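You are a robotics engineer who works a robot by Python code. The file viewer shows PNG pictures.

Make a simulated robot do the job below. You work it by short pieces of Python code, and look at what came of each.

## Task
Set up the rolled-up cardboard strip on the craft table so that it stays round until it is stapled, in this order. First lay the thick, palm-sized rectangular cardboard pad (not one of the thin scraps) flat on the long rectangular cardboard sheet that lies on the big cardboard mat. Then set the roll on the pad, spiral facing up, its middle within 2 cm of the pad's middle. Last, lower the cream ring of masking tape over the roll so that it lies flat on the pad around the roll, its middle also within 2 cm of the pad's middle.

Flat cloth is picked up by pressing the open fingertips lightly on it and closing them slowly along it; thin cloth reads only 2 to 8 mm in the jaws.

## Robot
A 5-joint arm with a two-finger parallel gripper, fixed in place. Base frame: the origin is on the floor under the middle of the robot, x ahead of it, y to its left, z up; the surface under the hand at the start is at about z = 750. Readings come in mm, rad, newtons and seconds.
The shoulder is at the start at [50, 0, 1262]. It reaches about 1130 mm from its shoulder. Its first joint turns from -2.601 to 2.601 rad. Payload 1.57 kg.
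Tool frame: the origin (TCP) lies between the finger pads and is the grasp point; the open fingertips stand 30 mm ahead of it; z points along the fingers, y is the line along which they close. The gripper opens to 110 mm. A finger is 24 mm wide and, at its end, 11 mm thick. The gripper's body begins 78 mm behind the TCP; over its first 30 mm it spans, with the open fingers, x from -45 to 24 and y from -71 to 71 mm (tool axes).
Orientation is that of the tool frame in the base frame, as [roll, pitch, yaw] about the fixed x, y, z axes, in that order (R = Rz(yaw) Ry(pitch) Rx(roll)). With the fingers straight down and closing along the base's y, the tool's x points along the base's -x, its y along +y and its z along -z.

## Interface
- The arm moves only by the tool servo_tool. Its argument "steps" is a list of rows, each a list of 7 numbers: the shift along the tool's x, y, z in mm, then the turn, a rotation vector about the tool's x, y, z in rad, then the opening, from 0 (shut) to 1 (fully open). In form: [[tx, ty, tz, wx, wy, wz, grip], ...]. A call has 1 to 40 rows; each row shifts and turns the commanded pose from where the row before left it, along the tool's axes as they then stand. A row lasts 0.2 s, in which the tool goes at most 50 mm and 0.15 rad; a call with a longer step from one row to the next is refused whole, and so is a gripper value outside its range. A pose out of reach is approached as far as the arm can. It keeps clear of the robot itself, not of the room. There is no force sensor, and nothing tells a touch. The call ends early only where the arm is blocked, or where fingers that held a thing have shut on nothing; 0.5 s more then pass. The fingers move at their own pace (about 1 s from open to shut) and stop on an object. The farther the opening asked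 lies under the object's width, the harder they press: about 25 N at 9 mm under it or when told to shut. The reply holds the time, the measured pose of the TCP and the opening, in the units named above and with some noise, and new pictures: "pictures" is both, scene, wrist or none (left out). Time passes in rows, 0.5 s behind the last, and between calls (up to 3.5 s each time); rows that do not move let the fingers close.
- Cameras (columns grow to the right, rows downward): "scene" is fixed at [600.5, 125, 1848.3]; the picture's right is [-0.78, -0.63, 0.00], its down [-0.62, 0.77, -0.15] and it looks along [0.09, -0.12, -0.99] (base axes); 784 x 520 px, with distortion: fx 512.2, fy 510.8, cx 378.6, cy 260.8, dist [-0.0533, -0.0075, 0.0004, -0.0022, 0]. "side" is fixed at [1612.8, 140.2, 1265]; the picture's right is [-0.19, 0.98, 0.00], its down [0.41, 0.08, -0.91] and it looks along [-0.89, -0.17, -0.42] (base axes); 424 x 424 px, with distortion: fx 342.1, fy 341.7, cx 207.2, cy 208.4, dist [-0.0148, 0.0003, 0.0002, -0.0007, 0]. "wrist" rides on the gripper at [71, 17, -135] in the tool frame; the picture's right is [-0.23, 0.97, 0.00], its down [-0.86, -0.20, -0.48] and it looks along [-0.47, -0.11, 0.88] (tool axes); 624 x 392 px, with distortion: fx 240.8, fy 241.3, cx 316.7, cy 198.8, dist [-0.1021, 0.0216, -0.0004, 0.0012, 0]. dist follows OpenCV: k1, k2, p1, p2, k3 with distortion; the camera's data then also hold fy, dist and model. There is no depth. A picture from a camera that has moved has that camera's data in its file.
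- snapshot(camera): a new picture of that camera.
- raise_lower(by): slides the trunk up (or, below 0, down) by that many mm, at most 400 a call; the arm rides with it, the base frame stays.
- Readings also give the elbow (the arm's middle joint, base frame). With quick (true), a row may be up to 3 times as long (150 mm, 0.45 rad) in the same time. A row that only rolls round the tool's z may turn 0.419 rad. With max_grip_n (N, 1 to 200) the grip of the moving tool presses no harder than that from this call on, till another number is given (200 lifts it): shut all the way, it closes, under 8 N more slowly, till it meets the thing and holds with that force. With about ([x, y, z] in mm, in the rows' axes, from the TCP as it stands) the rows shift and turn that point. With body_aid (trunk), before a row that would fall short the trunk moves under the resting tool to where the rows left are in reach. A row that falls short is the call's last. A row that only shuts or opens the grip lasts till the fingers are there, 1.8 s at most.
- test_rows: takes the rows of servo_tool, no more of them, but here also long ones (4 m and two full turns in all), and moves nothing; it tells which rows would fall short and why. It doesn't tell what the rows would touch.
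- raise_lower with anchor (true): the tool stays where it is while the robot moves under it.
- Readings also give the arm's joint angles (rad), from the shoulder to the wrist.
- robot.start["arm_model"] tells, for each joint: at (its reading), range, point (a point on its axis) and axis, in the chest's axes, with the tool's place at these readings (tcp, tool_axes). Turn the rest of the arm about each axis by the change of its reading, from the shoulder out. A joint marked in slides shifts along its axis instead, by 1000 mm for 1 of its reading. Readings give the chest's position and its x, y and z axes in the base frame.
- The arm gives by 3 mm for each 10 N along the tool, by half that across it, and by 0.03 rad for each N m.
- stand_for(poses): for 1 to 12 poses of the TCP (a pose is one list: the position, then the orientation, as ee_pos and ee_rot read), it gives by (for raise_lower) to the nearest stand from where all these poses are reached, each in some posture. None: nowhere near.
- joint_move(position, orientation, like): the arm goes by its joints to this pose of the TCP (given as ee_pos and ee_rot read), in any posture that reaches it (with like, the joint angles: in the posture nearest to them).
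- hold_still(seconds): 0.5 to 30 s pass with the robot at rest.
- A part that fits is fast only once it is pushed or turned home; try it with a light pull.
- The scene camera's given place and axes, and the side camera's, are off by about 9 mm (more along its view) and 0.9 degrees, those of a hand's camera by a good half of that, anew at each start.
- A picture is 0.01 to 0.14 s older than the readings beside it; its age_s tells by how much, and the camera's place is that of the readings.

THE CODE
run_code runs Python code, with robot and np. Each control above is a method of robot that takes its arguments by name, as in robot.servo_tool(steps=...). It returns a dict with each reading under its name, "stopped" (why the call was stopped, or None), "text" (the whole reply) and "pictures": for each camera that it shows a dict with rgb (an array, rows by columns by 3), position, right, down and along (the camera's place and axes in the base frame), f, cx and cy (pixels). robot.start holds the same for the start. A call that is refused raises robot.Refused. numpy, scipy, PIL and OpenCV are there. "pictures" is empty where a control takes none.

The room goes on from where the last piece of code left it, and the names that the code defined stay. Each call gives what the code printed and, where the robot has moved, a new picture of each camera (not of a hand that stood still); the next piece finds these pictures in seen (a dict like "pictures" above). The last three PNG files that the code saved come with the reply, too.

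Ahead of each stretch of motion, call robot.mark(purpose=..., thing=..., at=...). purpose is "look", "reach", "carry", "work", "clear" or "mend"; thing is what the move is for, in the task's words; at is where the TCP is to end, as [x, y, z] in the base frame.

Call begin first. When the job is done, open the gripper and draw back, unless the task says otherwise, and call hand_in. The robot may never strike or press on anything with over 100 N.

Request:
begin()

```text
The code runs in /workdir/runs/start0.
clock: 0.0
ee_pos: [678.0, -47.1, 1022.9]
ee_rot: [-3.141, 0.0, -3.141]
gripper_width: 109.9
joint angles: [0.073, 0.0, 0.0, 0.11, 0.0, -1.571, -0.073]
elbow: [579.3, -41.2, 1259.9]
trunk travel left (down, up): [-757.0, 213.0]
chest position: [0.6, -1.1, 1262.4]
chest axes: [[1.0, 0.0, 0.0001], [0.0, 1.0, 0.0], [-0.0001, 0.0, 1.0]]
at 0 s; pictures: scene, wrist, side
```

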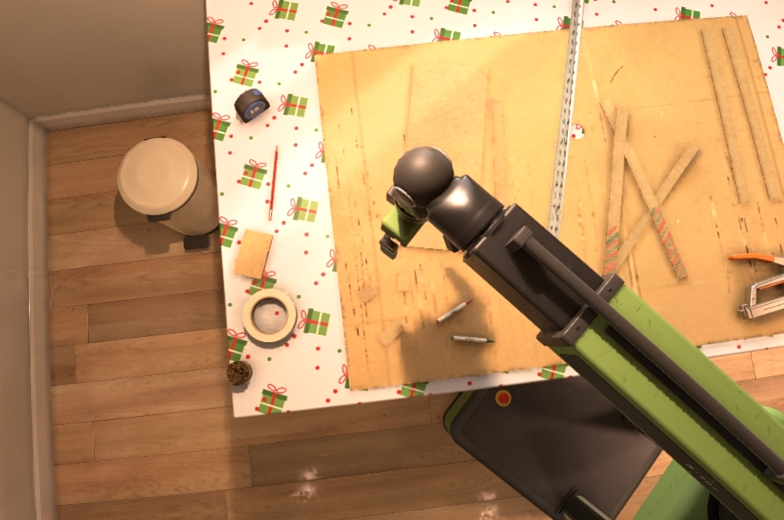

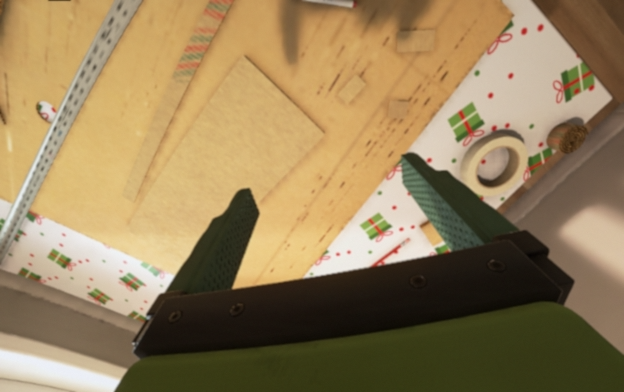

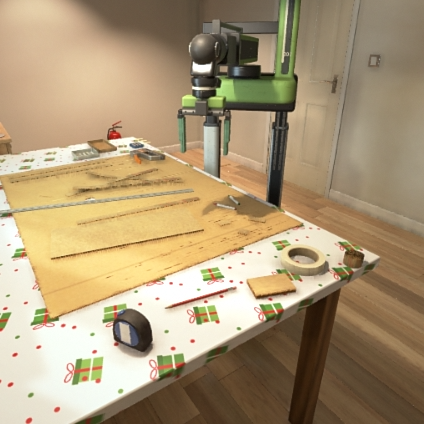

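```python
import cv2, numpy as np
from PIL import Image
st=robot.start
for k,v in st.items():
    if k!='pictures': print(k,v)
for c,p in st['pictures'].items():
    print(c,{k:v for k,v in p.items() if k!='rgb'})
def crop(p,box,s,name):
    im=Image.fromarray(p['rgb'].astype(np.uint8)).crop(box)
    im=im.resize((im.width*s,im.height*s),Image.BICUBIC); im.save(name)
P0=st['pictures']
crop(P0['scene'],(200,200,360,420),5,'a.png')
crop(P0['side'],(220,220,400,330),6,'b.png')
crop(P0['scene'],(360,40,560,280),4,'c.png')
```

```text
stopped None
text clock: 0.0
ee_pos: [678.0, -47.1, 1022.9]
ee_rot: [-3.141, 0.0, -3.141]
gripper_width: 109.9
joint angles: [0.073, 0.0, 0.0, 0.11, 0.0, -1.571, -0.073]
elbow: [579.3, -41.2, 1259.9]
trunk travel left (down, up): [-757.0, 213.0]
chest position: [0.6, -1.1, 1262.4]
chest axes: [[1.0, 0.0, 0.0001], [0.0, 1.0, 0.0], [-0.0001, 0.0, 1.0]]
clock 0.0
ee_pos [678.0, -47.1, 1022.9]
ee_rot [-3.141, 0.0, -3.141]
gripper_width 109.9
joint angles [0.073, 0.0, 0.0, 0.11, 0.0, -1.571, -0.073]
elbow [579.3, -41.2, 1259.9]
trunk travel left (down, up) [-757.0, 213.0]
chest position [0.6, -1.1, 1262.4]
chest axes [[1.0, 0.0, 0.0001], [0.0, 1.0, 0.0], [-0.0001, 0.0, 1.0]]
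arm_model {'at': [0.07348, 0.0, 0.0, 0.11048, 0.0, -1.5708, -0.07348], 'range': [[-2.56563, 2.56563], [0.0, 0.0], [0.0, 0.0], [0.0, 0.38397], [-2.86234, 2.86234], [-2.00713, 2.00713], [-3.00197, 3.00197]], 'point': [[50.1, 0.0, -109.9], [50.1, 0.0, 0.1], [449.0, -29.4, 0.1], [579.2, -39.0, 0.1], [579.2, -39.0, 0.1], [678.9, -46.3, 0.1], [678.9, -46.3, -64.9]], 'axis': [[-0.0001, 0.0, -1.0], [0.0, 0.0, 0.0], [0.0, 0.0, 0.0], [0.9973, -0.0734, -0.0001], [0.9973, -0.0734, -0.0001], [-0.0734, -0.9973, 0.0001], [-0.0001, -0.0001, -1.0]], 'slides': [False, False, False, True, False, False, False], 'tcp': [678.9, -46.3, -237.9], 'tool_axes': [[-1.0, 0.0, 0.0001], [0.0, 1.0, -0.0001], [-0.0001, -0.0001, -1.0]]}
scene {'position': array([ 600.5,  125. , 1848.3]), 'right': array([-0.7801, -0.6256,  0.    ]), 'down': array([-0.6187,  0.7714, -0.1489]), 'along': array([ 0.0931, -0.1161, -0.9889]), 'f': 512.2, 'cx': 378.6, 'cy': 260.8, 'fy': 510.8, 'dist': array([-0.0533, -0.0075,  0.0004, -0.0022,  0.    ]), 'model': 'radial', 'age_s': 0.105}
wrist {'position': array([ 607. ,  -29.8, 1158.9]), 'right': array([ 2.261e-01,  9.741e-01, -4.000e-04]), 'down': array([ 0.8558, -0.1984,  0.4778]), 'along': array([ 0.4652, -0.1084, -0.8786]), 'f': 240.8, 'cx': 316.7, 'cy': 198.8, 'fy': 241.3, 'dist': array([-0.1021,  0.0216, -0.0004,  0.0012,  0.    ]), 'model': 'radial', 'age_s': 0.025}
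side {'position': array([1612.8,  140.2, 1265. ]), 'right': array([-0.1852,  0.9827,  0.    ]), 'down': array([ 0.4143,  0.0781, -0.9068]), 'along': array([-0.8911, -0.168 , -0.4216]), 'f': 342.1, 'cx': 207.2, 'cy': 208.4, 'fy': 341.7, 'dist': array([-0.0148,  0.0003,  0.0002, -0.0007,  0.    ]), 'model': 'radial', 'age_s': 0.056}
at 0 s; pictures: a.png, b.png, c.png
```

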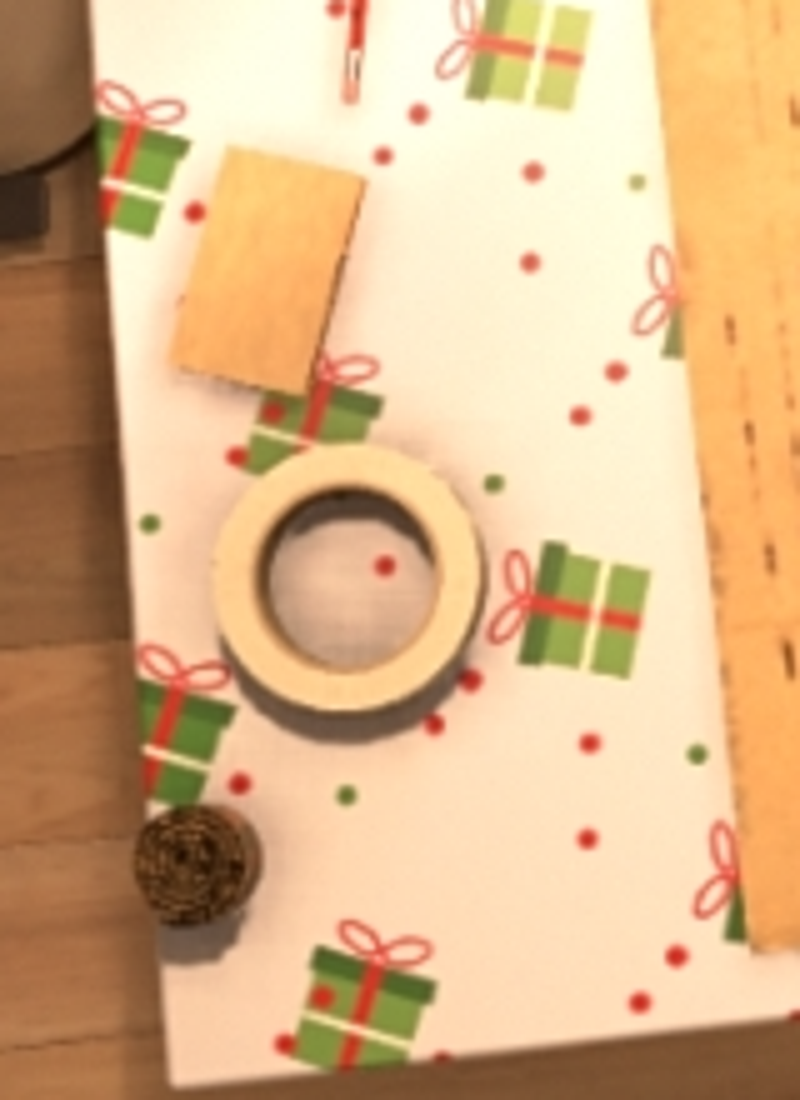

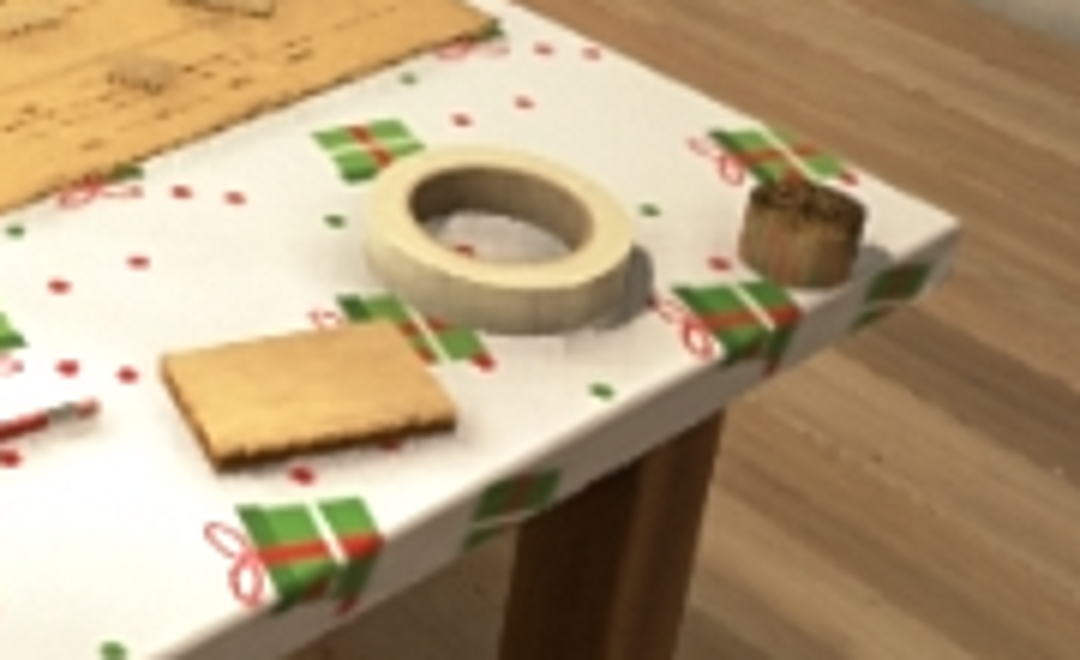

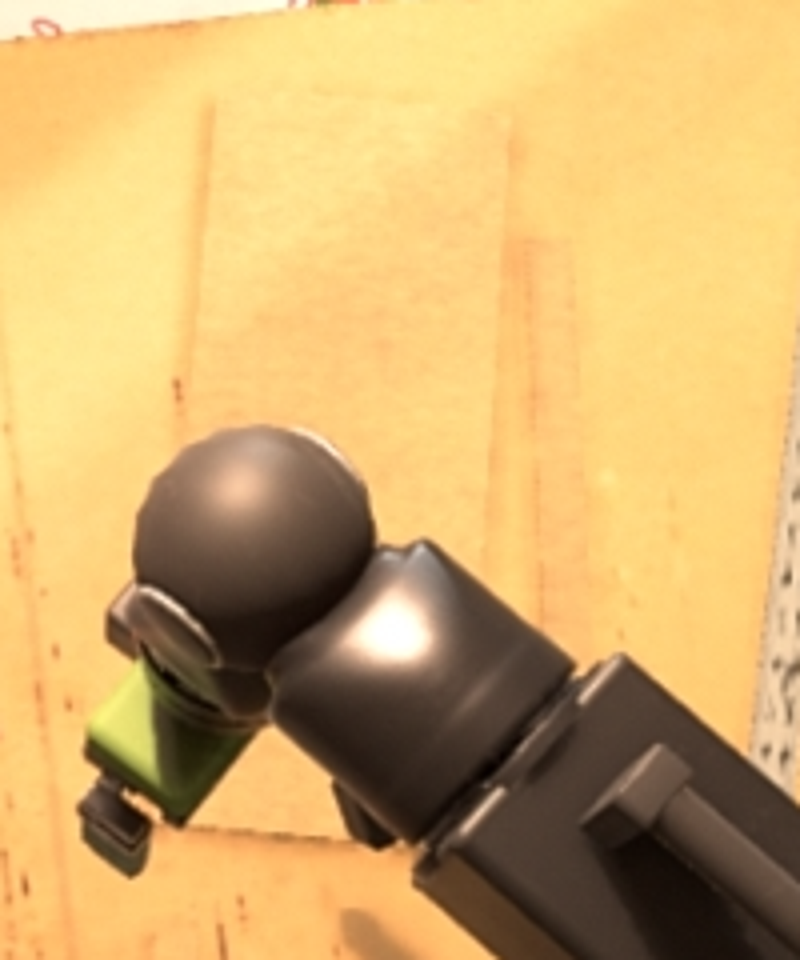

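```python
from scipy.spatial.transform import Rotation as Rot
np.set_printoptions(precision=1,suppress=True,linewidth=150)
def K(p): return np.array([[p['f'],0,p['cx']],[0,p['fy'],p['cy']],[0,0,1.]])
def Rc(p):
    R=np.array([p['right'],p['down'],p['along']],float).T
    u,s,vt=np.linalg.svd(R); return u@vt
def ray(p,uv):
    n=cv2.undistortPointsIter(np.array([[uv]],float),K(p),np.array(p['dist'],float),None,None,(3,100,1e-10))[0,0]
    d=Rc(p)@np.array([n[0],n[1],1]); return d/np.linalg.norm(d)
def onz(p,uv,z):
    d=ray(p,uv); o=np.array(p['position'],float); return o+d*(z-o[2])/d[2]
def proj(p,X):
    X=np.atleast_2d(np.array(X,float)); Xc=(X-p['position'])@Rc(p)
    return cv2.projectPoints(Xc,np.zeros(3),np.zeros(3),K(p),np.array(p['dist'],float))[0][:,0]
def tri(obs):
    A=np.zeros((3,3));b=np.zeros(3)
    for p,uv in obs:
        d=ray(p,uv);M=np.eye(3)-np.outer(d,d);A+=M;b+=M@p['position']
    X=np.linalg.solve(A,b)
    return X,[float(np.linalg.norm(np.cross(X-p['position'],ray(p,uv)))) for p,uv in obs]
S,D,W=P0['scene'],P0['side'],P0['wrist']
sa=lambda x,y:(200+(x+.5)/5-.5,200+(y+.5)/5-.5)
sb=lambda x,y:(220+(x+.5)/6-.5,220+(y+.5)/6-.5)
sc=lambda x,y:(360+(x+.5)/4-.5,40+(y+.5)/4-.5)
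pad=[(sa(227,145),sb(218,459)),(sa(366,177),sb(162,356)),(sa(308,394),sb(392,320)),(sa(168,364),sb(456,417))]
for a,b in pad: print('pad',tri([(S,a),(D,b)]),onz(S,a,758),onz(D,b,758))
print('ring',tri([(S,sa(347,577)),(D,sb(499,214))]))
print('roll',tri([(S,sa(192,866)),(D,sb(806,202))]))
print('corner',tri([(S,sa(172,1087)),(D,sb(958,219))]))
for n,a,b in [('dot',sa(150,523),sb(601,390)),('dot',sa(494,484),sb(334,220)),('dot',sa(346,795),sb(650,210)),('dot',sa(383,155),sb(127,375)),('dot',sa(589,743),sb(461,120))]:
    print(n,tri([(S,a),(D,b)]))
for a in [(213,97),(513,103),(175,826),(475,850)]: print('sheet',onz(S,sc(*a),755))
for a in [(245,55),(325,133),(128,222)]: print('sheet w',onz(W,a,755))
for a in [(50,259),(204,230),(187,209),(50,233)]: print('sheet d',onz(D,a,755))
print(onz(W,(495,163),775),onz(W,(572,137),785))
for rows in ([[0,0,20,0,0,0,1]],[[0,0,50,0,0,0,1]],[[0,0,100,0,0,0,1]],[[0,0,240,0,0,0,1]],[[-100,300,0,0,0,0,1]]):
    print(robot.test_rows(steps=rows)['text'])
```

```text
pad (array([976.8, 128.8, 751.7]), [5.342624193280779, 5.342624193280809]) [974.7 123.5 758. ] [984.6 134.2 758. ]
pad (array([918.9, 102. , 754.1]), [5.796646766519072, 5.796646766519074]) [918.   96.3 758. ] [924.3 108.1 758. ]
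pad (array([877. , 192.7, 754.3]), [8.150047522506764, 8.150047522506796]) [875.6 184.3 758. ] [881.9 200.4 758. ]
pad (array([933.9, 218.9, 751.2]), [6.041388430030251, 6.041388430030108]) [931.3 212.3 758. ] [942.5 223.9 758. ]
ring (array([810. , 239.6, 769.6]), [7.296601443088633, 7.29660144308874])
roll (array([782.8, 371.9, 773.6]), [8.66606732008546, 8.666067320085535])
corner (array([734.8, 453.5, 743.5]), [8.542803653030868, 8.542803653030946])
dot (array([896.8, 277.8, 744.4]), [7.114299333673273, 7.114299333673236])
dot (array([790.6, 170.6, 746.2]), [6.2201189411494475, 6.220118941149431])
dot (array([755.3, 313.5, 745.7]), [7.975575091020334, 7.975575091020312])
dot (array([922.1,  89. , 745.1]), [5.197760062741514, 5.197760062741524])
dot (array([688.2, 231.1, 747.2]), [7.417650052312228, 7.4176500523122275])
sheet [ 930.4 -413.8  755. ]
sheet [ 793.  -521.1  755. ]
sheet [681.7 -62.2 755. ]
sheet [ 546.4 -153.9  755. ]
sheet w [ 559.2 -129.   755. ]
sheet w [702.2 -37.9 755. ]
sheet w [ 784.3 -490.3  755. ]
sheet d [ 930.3 -418.2  755. ]
sheet d [693.6 -43.2 755. ]
sheet d [ 553. -132.  755.]
sheet d [ 800.2 -503.7  755. ]
[811.5 245.8 775. ] [786.9 373.2 785. ]
would fall short: row 1 (row 1: the arm can't take that pose from this posture; short by 20.0 mm and 0.0 rad; no clear posture reaches the last pose from here; with body_aid the robot looks for a place from which the rows are in reach)
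would fall short: row 1 (row 1: the arm can't take that pose from this posture; short by 49.0 mm and 0.0 rad; the last pose is in reach with the trunk moved by -50.0 mm; with body_aid the robot looks for a place from which the rows are in reach)
would fall short: row 1 (row 1: the arm can't take that pose from this posture; short by 99.0 mm and 0.0 rad; the last pose is in reach with the trunk moved by -100.0 mm; with body_aid the robot looks for a place from which the rows are in reach)
would fall short: row 1 (row 1: the arm can't take that pose from this posture; short by 239.0 mm and 0.0 rad; no clear posture reaches the last pose from here; with body_aid the robot looks for a place from which the rows are in reach)
every row is in reach
at 0 s; pictures: scene, wrist, side
```

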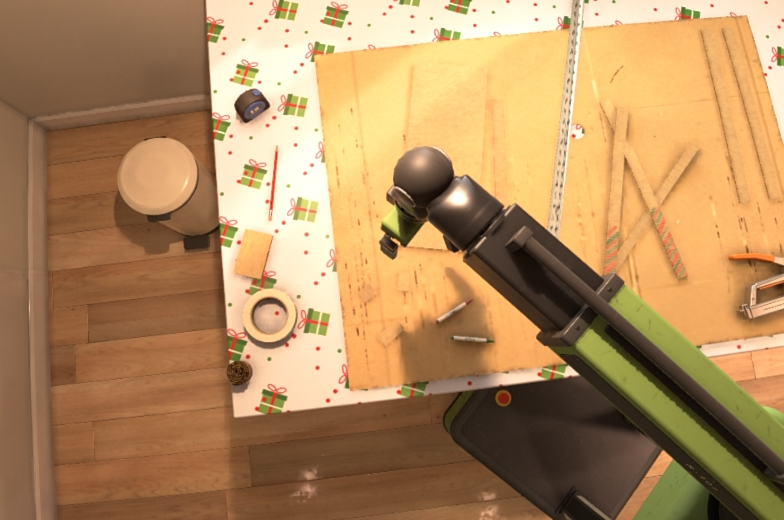

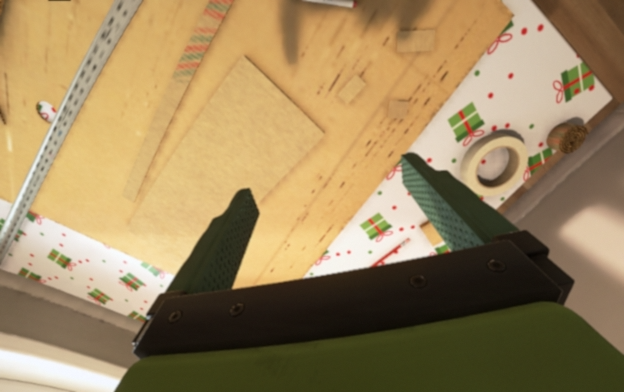

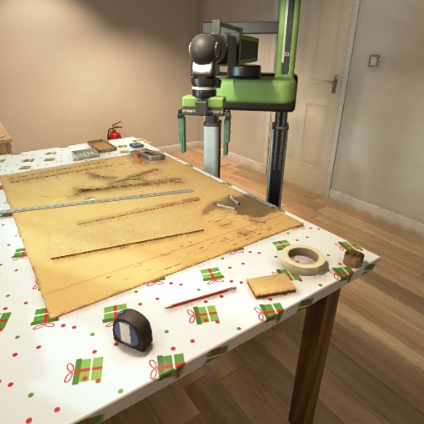

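```python
def RT(r): return Rot.from_euler('xyz',r['ee_rot']).as_matrix()
def Rdown(a):  # a: direction (deg) of the tool's y in the base frame
    a=np.radians(a); y=np.array([np.cos(a),np.sin(a),0]); z=np.array([0,0,-1.]); return np.array([np.cross(y,z),y,z]).T
def pose(x,y,z,a): return [x,y,z]+list(Rot.from_matrix(Rdown(a)).as_euler('xyz'))
for p_ in [pose(927,160,779,24.8),pose(742,-277,786,32),pose(785,372,786,30)]:
    print(robot.stand_for(poses=[p_])['text'])
last=st; LOG=[('start',st)]
def show(r):
    R=RT(r)
    print('t',r['clock'],'pos',r['ee_pos'],'rot',r['ee_rot'],'ydir %.1f'%np.degrees(np.arctan2(R[1,1],R[0,1])),'w',r['gripper_width'],'chest',r['chest position'],'dz %.1f'%(r['chest position'][2]-r['ee_pos'][2]),'q',r['joint angles'],'stopped',r['stopped'])
def rows_to(xy,a,g0,g1,n=None,vmax=42,wmax=0.13,r0=None):
    r0=r0 or last
    p0=np.array(r0['ee_pos'][:2]);R=RT(r0);a0=np.degrees(np.arctan2(R[1,1],R[0,1]))
    if a is None: a=a0
    da=(a-a0+180)%360-180; d=np.array(xy,float)-p0
    def prof(n):
        t=(np.arange(n)+.5)/n; v=np.minimum(1,np.minimum(t,1-t)/0.25); return v/v.sum()
    if n is None:
        n=1
        while prof(n).max()*np.linalg.norm(d)>vmax or prof(n).max()*abs(np.radians(da))>wmax: n+=1
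    rows=[];s=0
    for v in prof(n):
        t=Rdown(a0+da*s).T@np.array([d[0]*v,d[1]*v,0]); s+=v
        rows.append([float(t[0]),float(t[1]),0,0,0,float(-np.radians(da)*v),float(np.clip(g0+(g1-g0)*s,0,1))])
    return rows
def servo(rows,name,**kw):
    global last
    last=robot.servo_tool(steps=rows,**kw); LOG.append((name,last)); show(last); return last
def lift(by,name='lift'):
    global last
    last=robot.raise_lower(by=float(by)); LOG.append((name,last)); show(last); return last
rows=rows_to((927,160),24.8,0.85,0.85)
t=robot.test_rows(steps=rows)['text'];print(len(rows),t)
if 'every row' in t:
    robot.mark(purpose='reach',thing='cardboard pad',at=[927,160,779])
    servo(rows,'above pad')
```

```text
by: None
by: None
by: None
12 every row is in reach
t 3.0 pos [927.3, 159.0, 1024.2] rot [3.139, 0.001, 2.004] ydir 24.8 w 94.1 chest [0.7, -1.1, 1262.4] dz 238.2 q [-0.182, 0.0, 0.0, 0.372, 0.0, -1.569, 1.319] stopped None
at 3 s; pictures: scene, wrist, side
```

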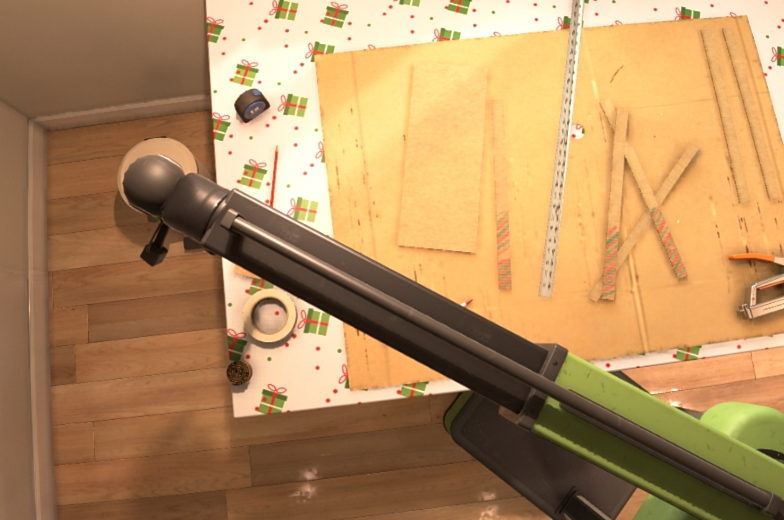

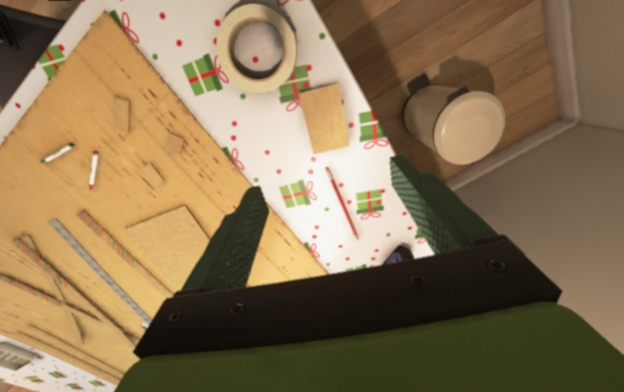

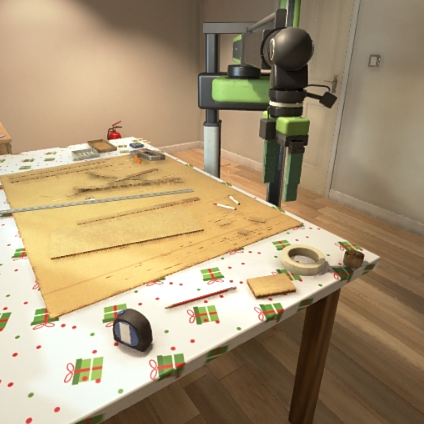

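```python
P1=dict(seen)
for z in [974.2,924.2,874.2,824.2,799.2,774.2]:
    print(z,robot.stand_for(poses=[pose(927,160,z,24.8)])['text'],robot.stand_for(poses=[pose(742,-277,z,24.8)])['text'])
def avg(cam,n=6):
    ps=[robot.snapshot(camera=cam)['pictures'][cam] for i in range(n)]
    p=dict(ps[0]); p['rgb']=np.mean([q['rgb'].astype(float) for q in ps],0).round().astype(np.uint8)
    for k in ['position','right','down','along']: p[k]=np.mean([q[k] for q in ps],0)
    p['sd']=np.std([q['position'] for q in ps],0)
    return p
r=robot.snapshot(camera='wrist'); print(r['text'], r.keys())
W1=avg('wrist');S1=avg('scene');D1=avg('side')
print({k:v for k,v in W1.items() if k!='rgb'})
crop(W1,(160,0,420,260),4,'a.png')
crop(W,(400,0,624,260),4,'b.png')
crop(S1,(380,40,540,300),4,'c.png')
```

```text
974.2 by: None by: None
924.2 by: None by: -100.0
874.2 by: None by: None
824.2 by: None by: -200.0
799.2 by: None by: None
774.2 by: None by: None
taken dict_keys(['stopped', 'text', 'taken', 'pictures'])
{'position': array([ 913. ,  231.5, 1159.3]), 'right': array([ 1. ,  0.2, -0. ]), 'down': array([ 0.2, -0.9,  0.5]), 'along': array([ 0.1, -0.5, -0.9]), 'f': 240.8, 'cx': 316.7, 'cy': 198.8, 'fy': 241.3, 'dist': array([-0.1,  0. , -0. ,  0. ,  0. ]), 'model': 'radial', 'age_s': 0.032, 'sd': array([0., 0., 0.])}
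at 3 s; pictures: scene, wrist, side, a.png, b.png, c.png
```

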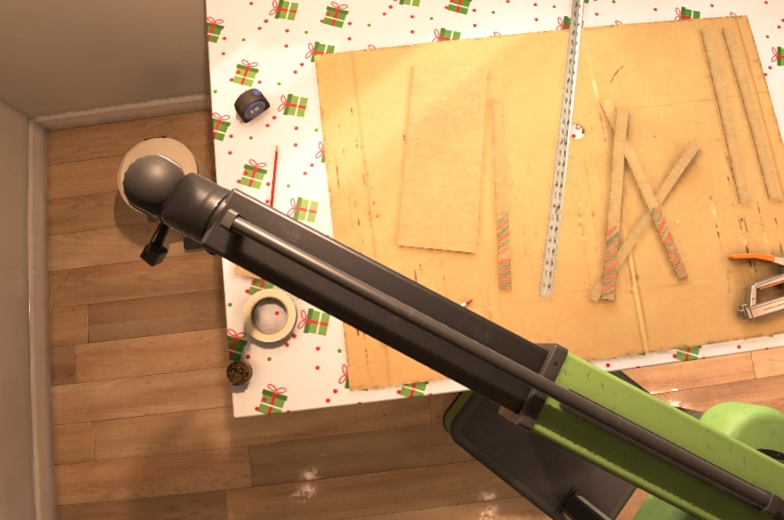

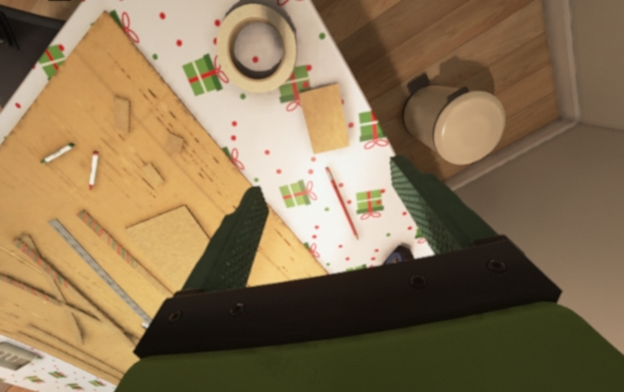

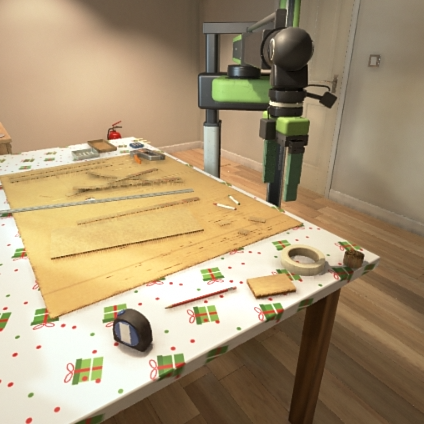

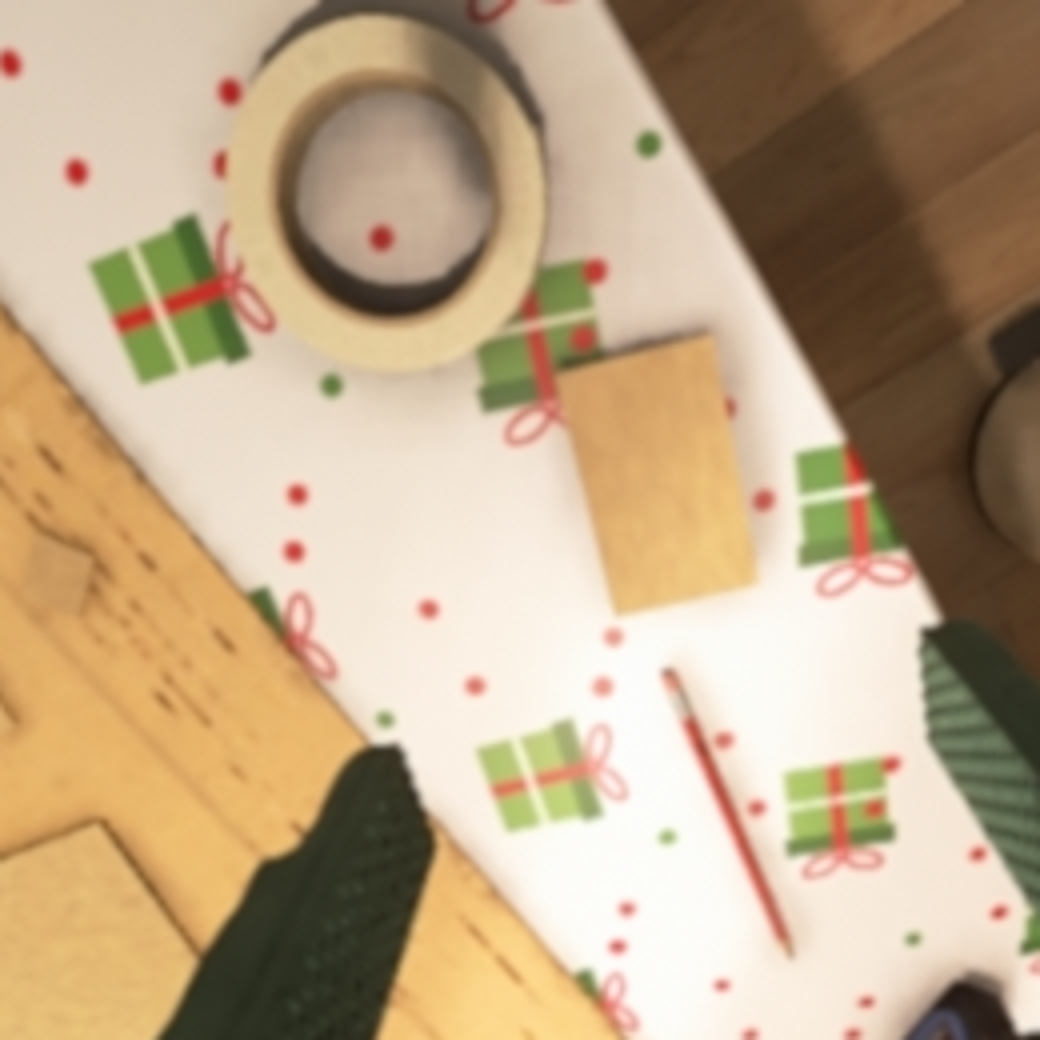

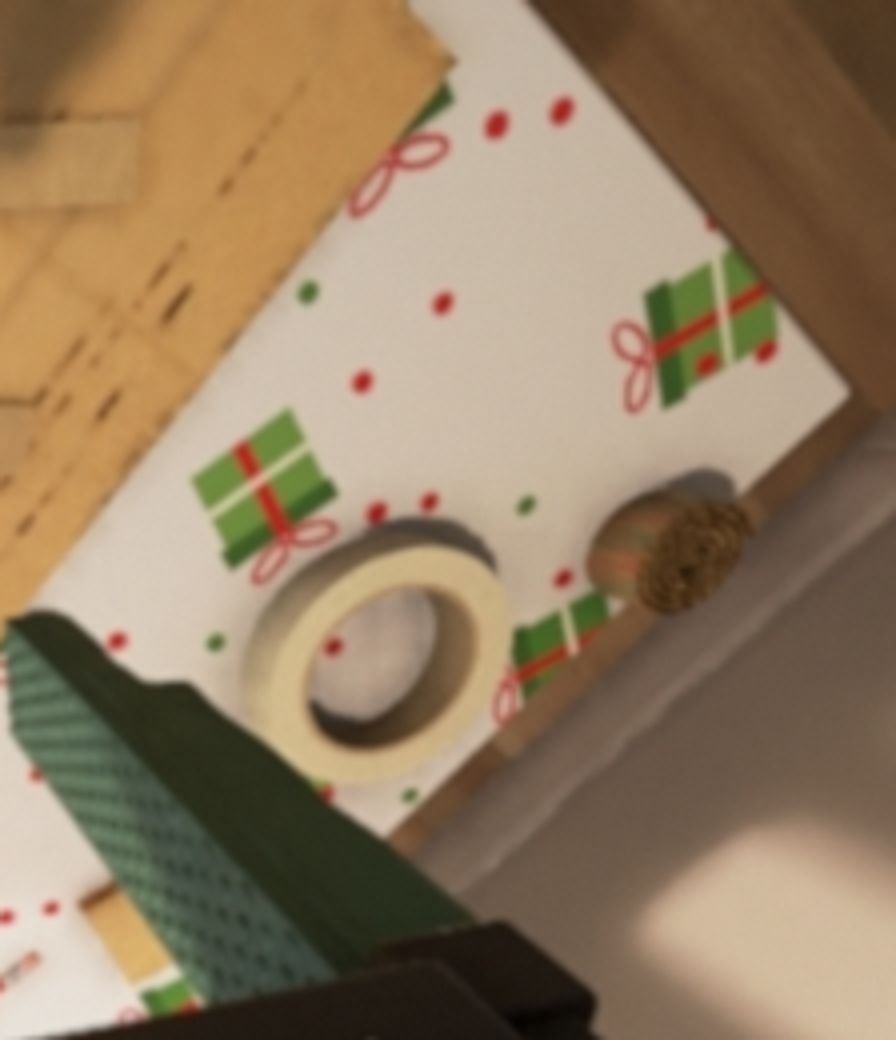

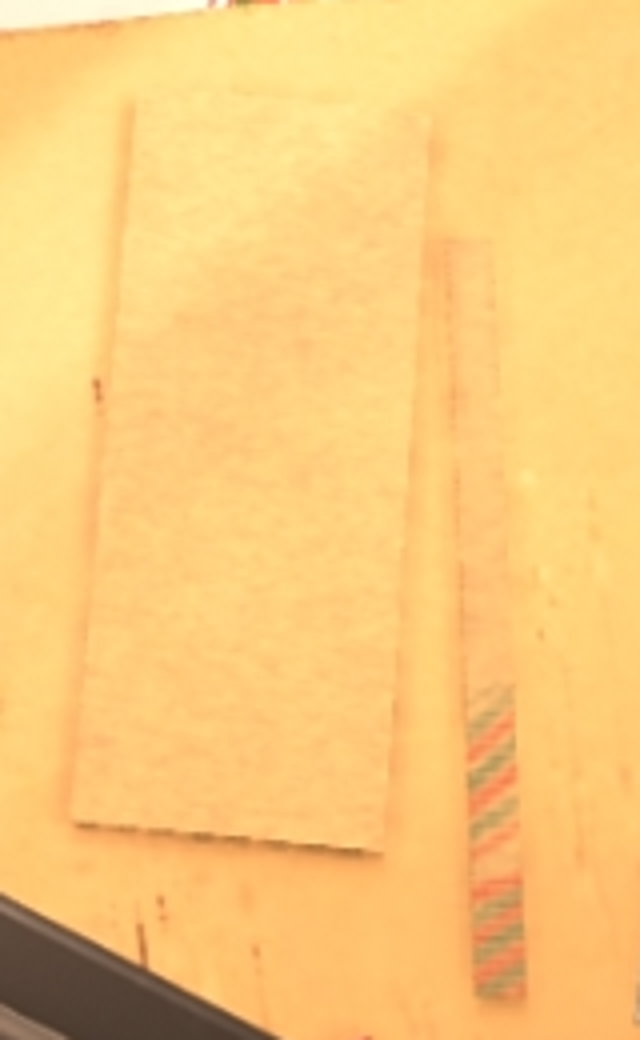

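```python
wa=lambda x,y:(160+(x+.5)/4-.5,(y+.5)/4-.5)
print(np.array([onz(W1,wa(*a),755) for a in [(757,581),(617,616),(555,374),(711,334)]]))
lift(-170,'low over pad')
W2=avg('wrist');S2=avg('scene');D2=avg('side');r2=last
crop(W2,(130,0,500,260),3,'a.png')
crop(D2,(220,170,400,330),6,'b.png')
```

```text
[[990.  129.9 755. ]
 [934.4 102.4 755. ]
 [890.9 194.5 755. ]
 [947.3 221.1 755. ]]
t 5.5 pos [927.6, 160.7, 855.1] rot [3.139, 0.001, 2.004] ydir 24.8 w 94.1 chest [-0.9, 0.4, 1093.6] dz 238.5 q [-0.18, 0.0, 0.0, 0.372, 0.0, -1.569, 1.318] stopped None
at 5 s; pictures: scene, wrist, side, a.png, b.png
```

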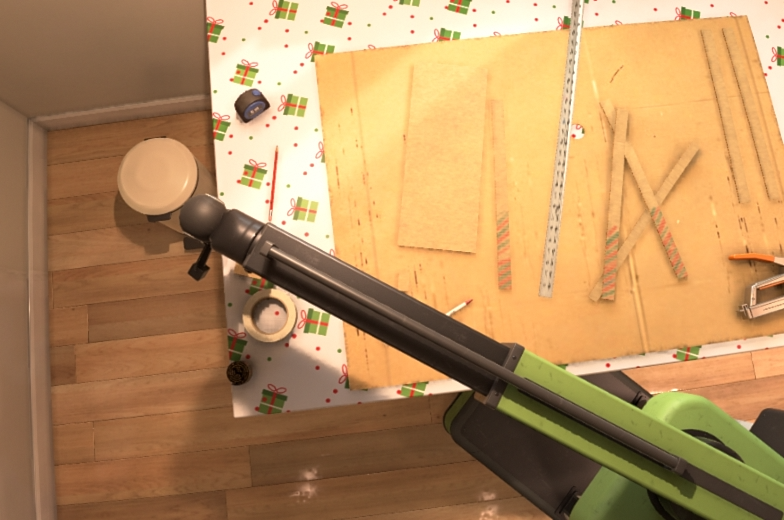

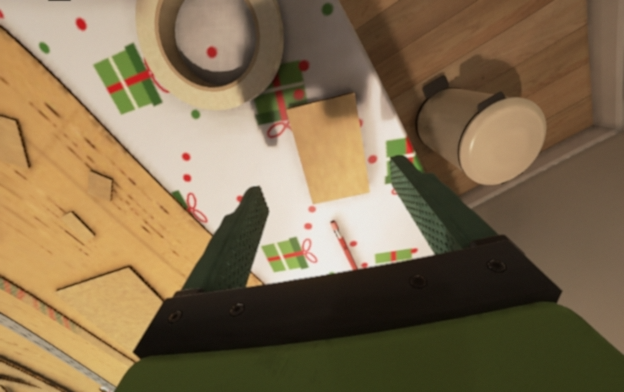

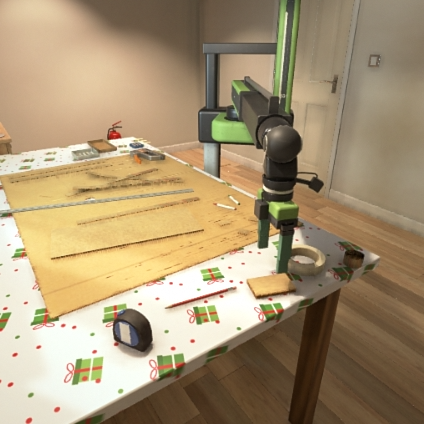

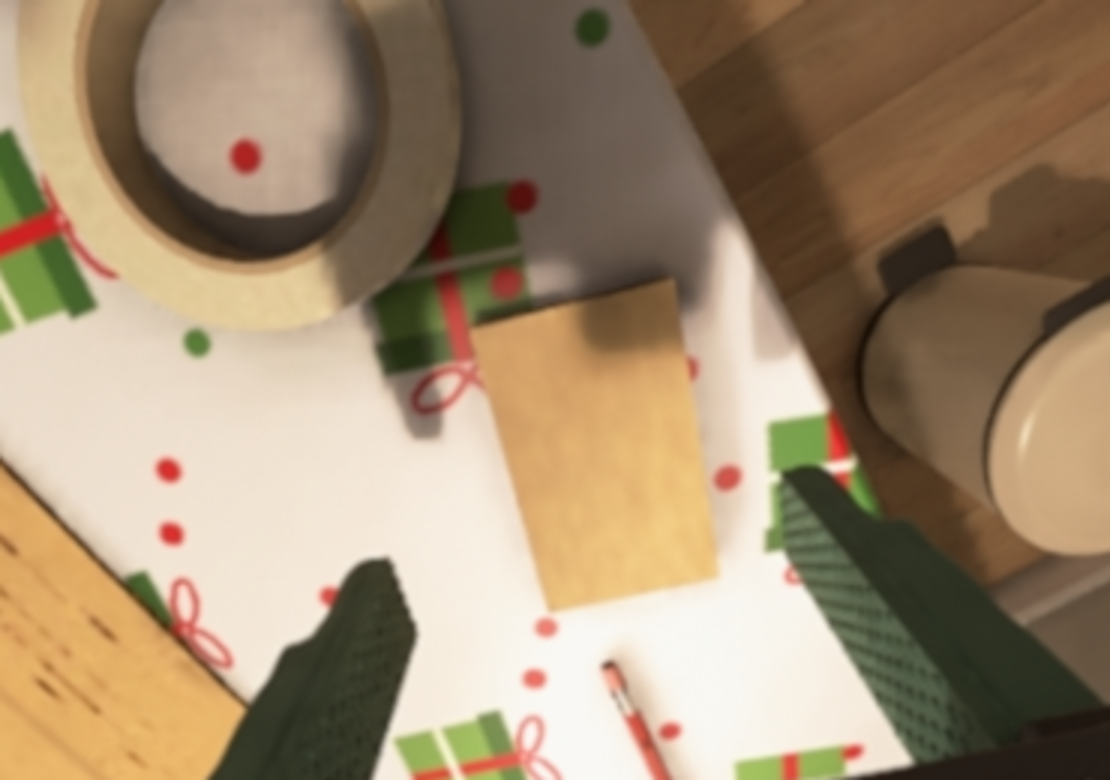

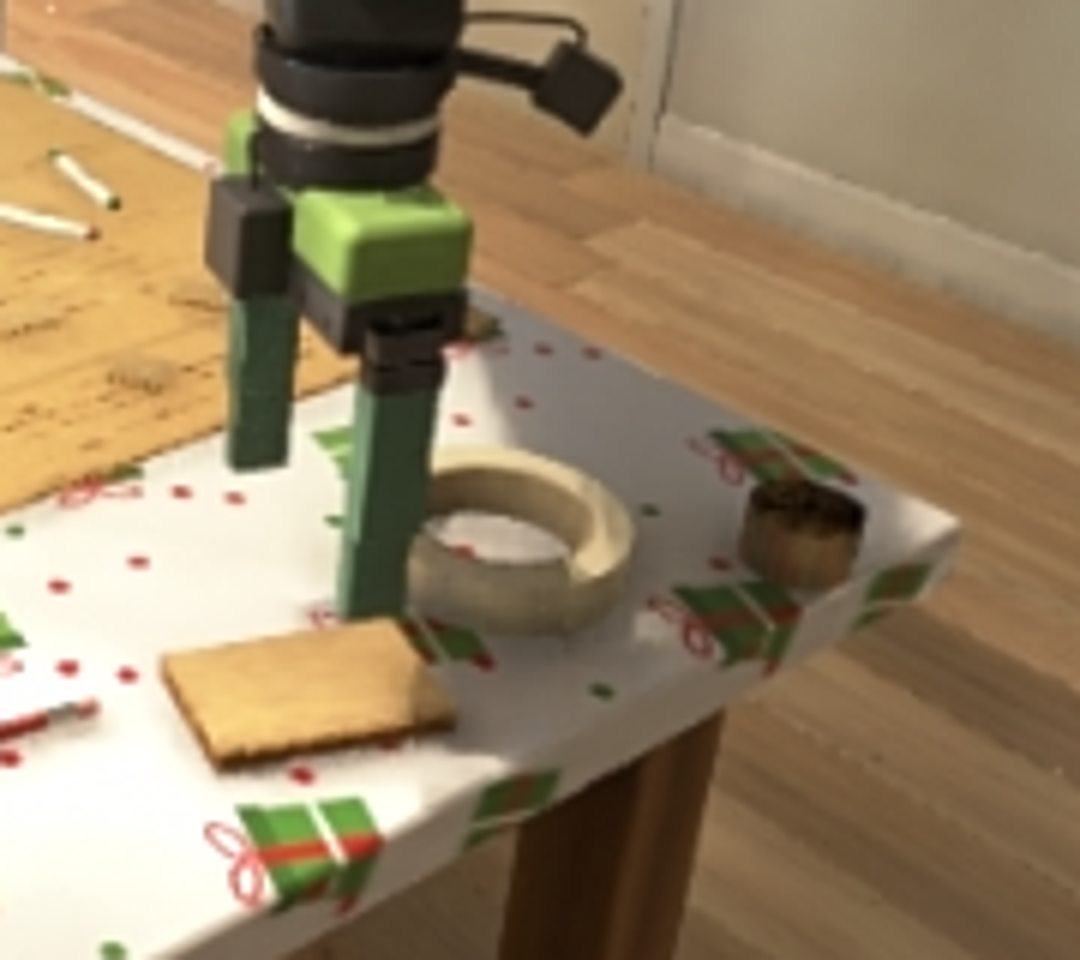

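```python
from scipy import ndimage as ndi
from scipy.optimize import least_squares
def dots(p,z=750):
    im=p['rgb'].astype(float); b=im[...,2]; 
    bs=ndi.gaussian_filter(b,0.5)
    bg=ndi.grey_closing(bs,size=(19,19)); d=(bg-bs)/(bg+1)
    lab,n=ndi.label(d>0.2); out=[]
    for i,sl in enumerate(ndi.find_objects(lab)):
        m=lab==i+1; A=m.sum()
        if A<4 or A>300: continue
        ys,xs=np.nonzero(m)
        if xs.min()<2 or ys.min()<2 or xs.max()>b.shape[1]-3 or ys.max()>b.shape[0]-3: continue
        m1=ndi.binary_dilation(m,iterations=1); m2=ndi.binary_dilation(m,iterations=3)&~ndi.binary_dilation(m,iterations=2)
        s=im[m2]
        if (s[:,2]/(s[:,0]+1)).min()<0.62 or s[:,2].std()>0.09*s[:,2].mean(): continue
        w=np.clip(s[:,2].mean()-b,0,None)*m1; yy,xx=np.nonzero(m1); ww=w[m1]
        if ww.sum()<=0: continue
        uv=np.array([(xx*ww).sum(),(yy*ww).sum()])/ww.sum()
        if ray(p,uv)[2]>-0.3: continue
        X=onz(p,uv,z); J=np.array([onz(p,uv+e,z)-X for e in np.eye(2)])[:,:2]
        C=J.T@np.cov(np.array([xs,ys]))@J; ev=4*np.sqrt(np.abs(np.linalg.eigvalsh(C)))
        if ev[0]<5 or ev[1]>21: continue
        c=im[m].mean(0); out.append((uv,'r' if c[0]>1.25*c[1] else 'g'))
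    return out
Rwc=Rot.from_euler('xyz',st['ee_rot']).as_matrix().T@Rc(W); 
for r_,p_ in [(st,W),(LOG[1][1],W1),(r2,W2)]:
    print(RT(r_).T@(p_['position']-r_['ee_pos']), np.degrees(Rot.from_matrix(Rwc.T@RT(r_).T@Rc(p_)).as_rotvec())*10)
twc=np.array([71,17,-135.])
def corr(p,x):
    q=dict(p);R=Rc(p); q['position']=p['position']+R@x[:3]; R2=R@Rot.from_rotvec(x[3:]).as_matrix()
    q['right'],q['down'],q['along']=R2.T; return q
views=[('s',S),('d',D1),('w',W),('w',W1),('w',W2)]
det=[dots(p) for _,p in views]; print([len(d) for d in det])
CAL={'s':np.zeros(6),'d':np.zeros(6),'w':np.zeros(6)}; ZT=748.
def match(tol):
    cl=[]
    for vi,(k,p) in enumerate(views):
        q=corr(p,CAL[k])
        for uv,c in det[vi]:
            X=onz(q,uv,ZT)[:2]
            best=None
            for C in cl:
                dd=np.linalg.norm(np.mean(C['X'],0)-X)
                if C['c']==c and dd<tol and vi not in C['v'] and (best is None or dd<best[0]): best=(dd,C)
            if best: C=best[1]; C['X'].append(X);C['v'].append(vi);C['uv'].append(uv)
            else: cl.append(dict(c=c,X=[X],v=[vi],uv=[uv]))
    return [C for C in cl if len(C['v'])>1]
for C in match(20): print(C['c'],C['v'],np.array(C['X']).ravel())
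```

```text
[  71.    17.3 -136. ] [ 0.  0. -0.]
[  71.7   17.8 -135.1] [-0.2 -2.  -0.7]
[  70.5   16.  -134.2] [-0.3 -0.1 -0.8]
[61, 38, 38, 28, 9]
r [0, 2] [ 802.1 -729.3  807.4 -723.9]
r [0, 2] [ 776.7 -697.5  782.1 -691.6]
r [0, 1] [1115.1 -406.6 1117.  -408.1]
g [0, 1] [1076.6 -431.7 1077.3 -433. ]
r [0, 1] [1274.5 -264.1 1283.  -264.6]
r [0, 1] [1219.  -299.7 1225.3 -300.2]
r [0, 1] [ 986.  -482.4  983.5 -483.6]
g [0, 1] [1180.6 -324.7 1185.6 -325.4]
r [0, 1] [1090.3 -375.  1091.7 -375.7]
g [0, 1] [1284.6 -218.2 1293.9 -217.8]
r [0, 1] [1194.5 -268.3 1200.3 -268. ]
r [0, 1] [1298.3 -161.7 1308.5 -160.5]
r [0, 1] [1134.4 -254.6 1139.2 -253.4]
r [0, 1] [1134.2 -230.3 1139.6 -228.3]
r [0, 1] [1182.8 -159.3 1190.2 -156.9]
g [0, 1] [1144.6 -184.8 1150.4 -182.1]
r [0, 3] [1098.6 -114.  1114.3 -112.3]
r [0, 3] [1098.2  -90.1 1113.9  -88. ]
r [0, 1, 3] [1042.6 -125.8 1046.8 -120.6 1056.7 -124. ]
g [0, 3] [1004.  -150.8 1017.1 -149.8]
r [0, 1, 3] [1146.4  -19.  1154.8  -13.2 1163.9  -16.1]
g [0, 1, 3] [1108.1  -44.2 1115.3  -38.4 1124.4  -41.5]
r [0, 1, 3] [1017.7  -94.2 1022.1  -88.2 1031.8  -92.2]
r [0, 1, 3] [1121.6   12.4 1129.8   19.1 1138.7   15.8]
r [0, 1, 2, 3] [958.  -80.5 960.8 -73.6 971.2 -66.9 970.6 -77.8]
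r [0, 1, 2, 3] [957.7 -56.3 960.9 -48.8 970.5 -41.9 970.7 -52.8]
g [0, 1, 2, 3] [967.9 -10.5 972.2  -2.3 981.6   4.2 981.6  -6.2]
r [0, 1, 2, 3, 4] [921.4  60.  925.6  70.1 935.   76.5 934.8  65.9 936.3  64. ]
r [0, 1, 2, 3] [921.3  84.3 925.9  94.7 935.  100.9 934.9  90.6]
r [0, 1, 2, 3] [865.2  48.6 868.6  58.9 878.   65.5 877.2  54.5]
r [0, 1, 3] [840.3  80.3 843.5  91.4 852.2  86.7]
r [0, 1, 3, 4] [780.5  93.8 782.  105.8 791.  101.2 791.1  99.7]
r [0, 1, 3, 4] [780.1 118.3 782.8 130.8 791.1 126.2 791.1 124.9]
g [0, 1, 2, 3, 4] [790.5 164.6 793.8 177.3 803.1 183.5 802.2 173.  802.2 172. ]
r [0, 1, 2, 3, 4] [804.  220.6 807.8 234.3 816.7 239.9 816.4 230.  816.6 229.8]
r [0, 1, 2, 3, 4] [687.5 223.4 688.8 238.6 699.  244.4 697.5 233.8 696.5 233.6]
g [0, 1, 2] [753.9 305.1 758.2 320.6 767.1 326.7]
r [0, 3] [391.9  79.5 394.2  89.3]
r [0, 1, 2] [602.3 293.4 603.9 285.2 613.  291.3]
g [2, 3, 4] [659.5 219.3 657.7 208.4 656.5 208. ]
r [2, 3] [673.9 276.7 672.2 266.2]
g [2, 3] [838.5  40.  837.7  29.2]
g [3, 4] [909.7 280.4 910.8 280.7]
at 5 s; pictures: none, as the robot has not moved
```

```python
def BA(tol,verbose=True):
    global ZT
    cl=match(tol); wv=[i for i,(k,p) in enumerate(views) if k=='w']
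    nb=19+6*len(wv)
    x0=np.r_[CAL['s'],CAL['d'],CAL['w'],ZT,np.zeros(6*len(wv)),np.array([np.mean(C['X'],0) for C in cl]).ravel()]
    obs=[[(j,C['uv'][C['v'].index(vi)]) for j,C in enumerate(cl) if vi in C['v']] for vi in range(len(views))]
    def f(x):
        c={'s':x[:6],'d':x[6:12],'w':x[12:18]}; X=np.c_[x[nb:].reshape(-1,2),np.full(len(cl),x[18])]; res=[]
        for vi,(k,p) in enumerate(views):
            if not obs[vi]: continue
            cc=c[k]+(x[19+6*wv.index(vi):25+6*wv.index(vi)] if k=='w' else 0)
            e=(proj(corr(p,cc),X[[j for j,_ in obs[vi]]])-np.array([u for _,u in obs[vi]])).ravel()/0.15
            res.append(np.sign(e)*np.sqrt(9*np.log1p(e*e/9)) if tol<10 else np.sign(e)*np.sqrt(2*(np.sqrt(1+e*e)-1)))
        res+= [x[:6]/[7,7,12,.012,.012,.012],x[6:12]/[7,7,12,.012,.012,.012],x[12:18]/[4,4,6,.007,.007,.007],[(x[18]-748)/8],x[19:nb]/np.tile([.3,.3,.3,.0006,.0006,.0006],len(wv))]
        return np.concatenate(res)
    s=least_squares(f,x0,x_scale='jac',max_nfev=40); x=s.x
    CAL.update(s=x[:6],d=x[6:12],w=x[12:18]); ZT=x[18]
    sd=np.sqrt(np.diag(np.linalg.pinv(s.jac.T@s.jac)))
    if verbose:
        print('n',len(cl),'rms',np.sqrt(np.mean(s.fun**2)),'ZT',ZT,sd[18])
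        for i,k in enumerate('sdw'): print(k,CAL[k][:3],CAL[k][3:]*1000,'sd',sd[6*i:6*i+3],sd[6*i+3:6*i+6]*1000)
        print(x[19:nb].reshape(-1,6)*[1,1,1,1000,1000,1000])
BA(20,False);BA(5)
cw=lambda p:corr(p,CAL['w']);cs=lambda p:corr(p,CAL['s']);cd=lambda p:corr(p,CAL['d'])
w2=lambda x,y:(130+(x+.5)/3-.5,(y+.5)/3-.5)
pw1=[(757,581),(617,616),(555,374),(711,334)];pw2=[(719,575),(552,611),(470,328),(674,278)]
PC=[]
for (a,b),c,d in zip(pad,pw1,pw2):
    X,e=tri([(cs(S),a),(cd(D),b),(cw(W1),wa(*c)),(cw(W2),w2(*d))]);PC.append(X);print(X,np.array(e))
PC=np.array(PC);print(PC.mean(0),np.linalg.norm(PC-np.roll(PC,1,0),axis=1))
v=PC[0]-PC[1]+PC[3]-PC[2];print(np.degrees(np.arctan2(v[1],v[0])));v=PC[3]-PC[0]+PC[2]-PC[1];print(np.degrees(np.arctan2(v[1],v[0]))-90)
def overlay(p,box,s,name,lines):
    im=np.array(Image.fromarray(p['rgb'].astype(np.uint8)).crop(box).resize(((box[2]-box[0])*s,(box[3]-box[1])*s),Image.BICUBIC))
    for L in lines:
        uv=(proj(p,L)-box[:2]+.5)*s-.5
        cv2.polylines(im,[np.round(uv*16).astype(np.int32)],True,(0,120,255),1,cv2.LINE_AA,4)
    Image.fromarray(im).save(name)
def tool_of(p):
    R=Rc(p)@Rwc.T; return p['position']-R@twc,R
def tips(p,w):
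    t,R=tool_of(p)
    return [t+np.array([[12,s*w/2,30],[-12,s*w/2,30],[-12,s*(w/2+11),30],[12,s*(w/2+11),30]])@R.T for s in (1,-1)]
print(tool_of(W2)[0])
overlay(cw(W2),(200,70,460,260),4,'a.png',tips(W2,94.1)+[PC])
overlay(cd(D2),(235,215,335,305),10,'b.png',tips(W2,94.1)+[PC,np.c_[PC[:,:2],[ZT]*4]])
```

```text
n 44 rms 0.3378587799379683 ZT 752.1218741071575 3.6755201148547627
s [-1.8  8.7 -8. ] [ 3.2 -8.2 11.6] sd [2.6 1.9 4.2] [1.5 1.6 4.2]
d [-1.7 -1.9  6.9] [-1.8  1.  -2. ] sd [3.  3.4 2.5] [1.2 3.9 1.9]
w [-7.  -3.6 -0.3] [-2.2  1.1  3.2] sd [1.6 1.9 3.3] [0.9 2.1 3.7]
[[-0.   0.1 -0.1 -0.4 -0.1 -0.2]
 [ 0.2 -0.   0.1  0.2  0.4  0.3]
 [-0.2 -0.1 -0.1  0.2 -0.4 -0.1]]
[983.2 132.2 760.1] [0.2 0.5 1.  1. ]
[927.  106.2 761.8] [1.8 0.7 0.3 1.5]
[884.5 196.5 761.4] [2.1 1.7 0.3 0.7]
[941.  222.3 759.4] [0.2 0.6 0.5 1. ]
[933.9 164.3 760.7] [99.5 62.  99.8 62.1]
24.74130956059857
25.150479417532736
[926.8 159.8 854.4]
at 5 s; pictures: a.png, b.png
```

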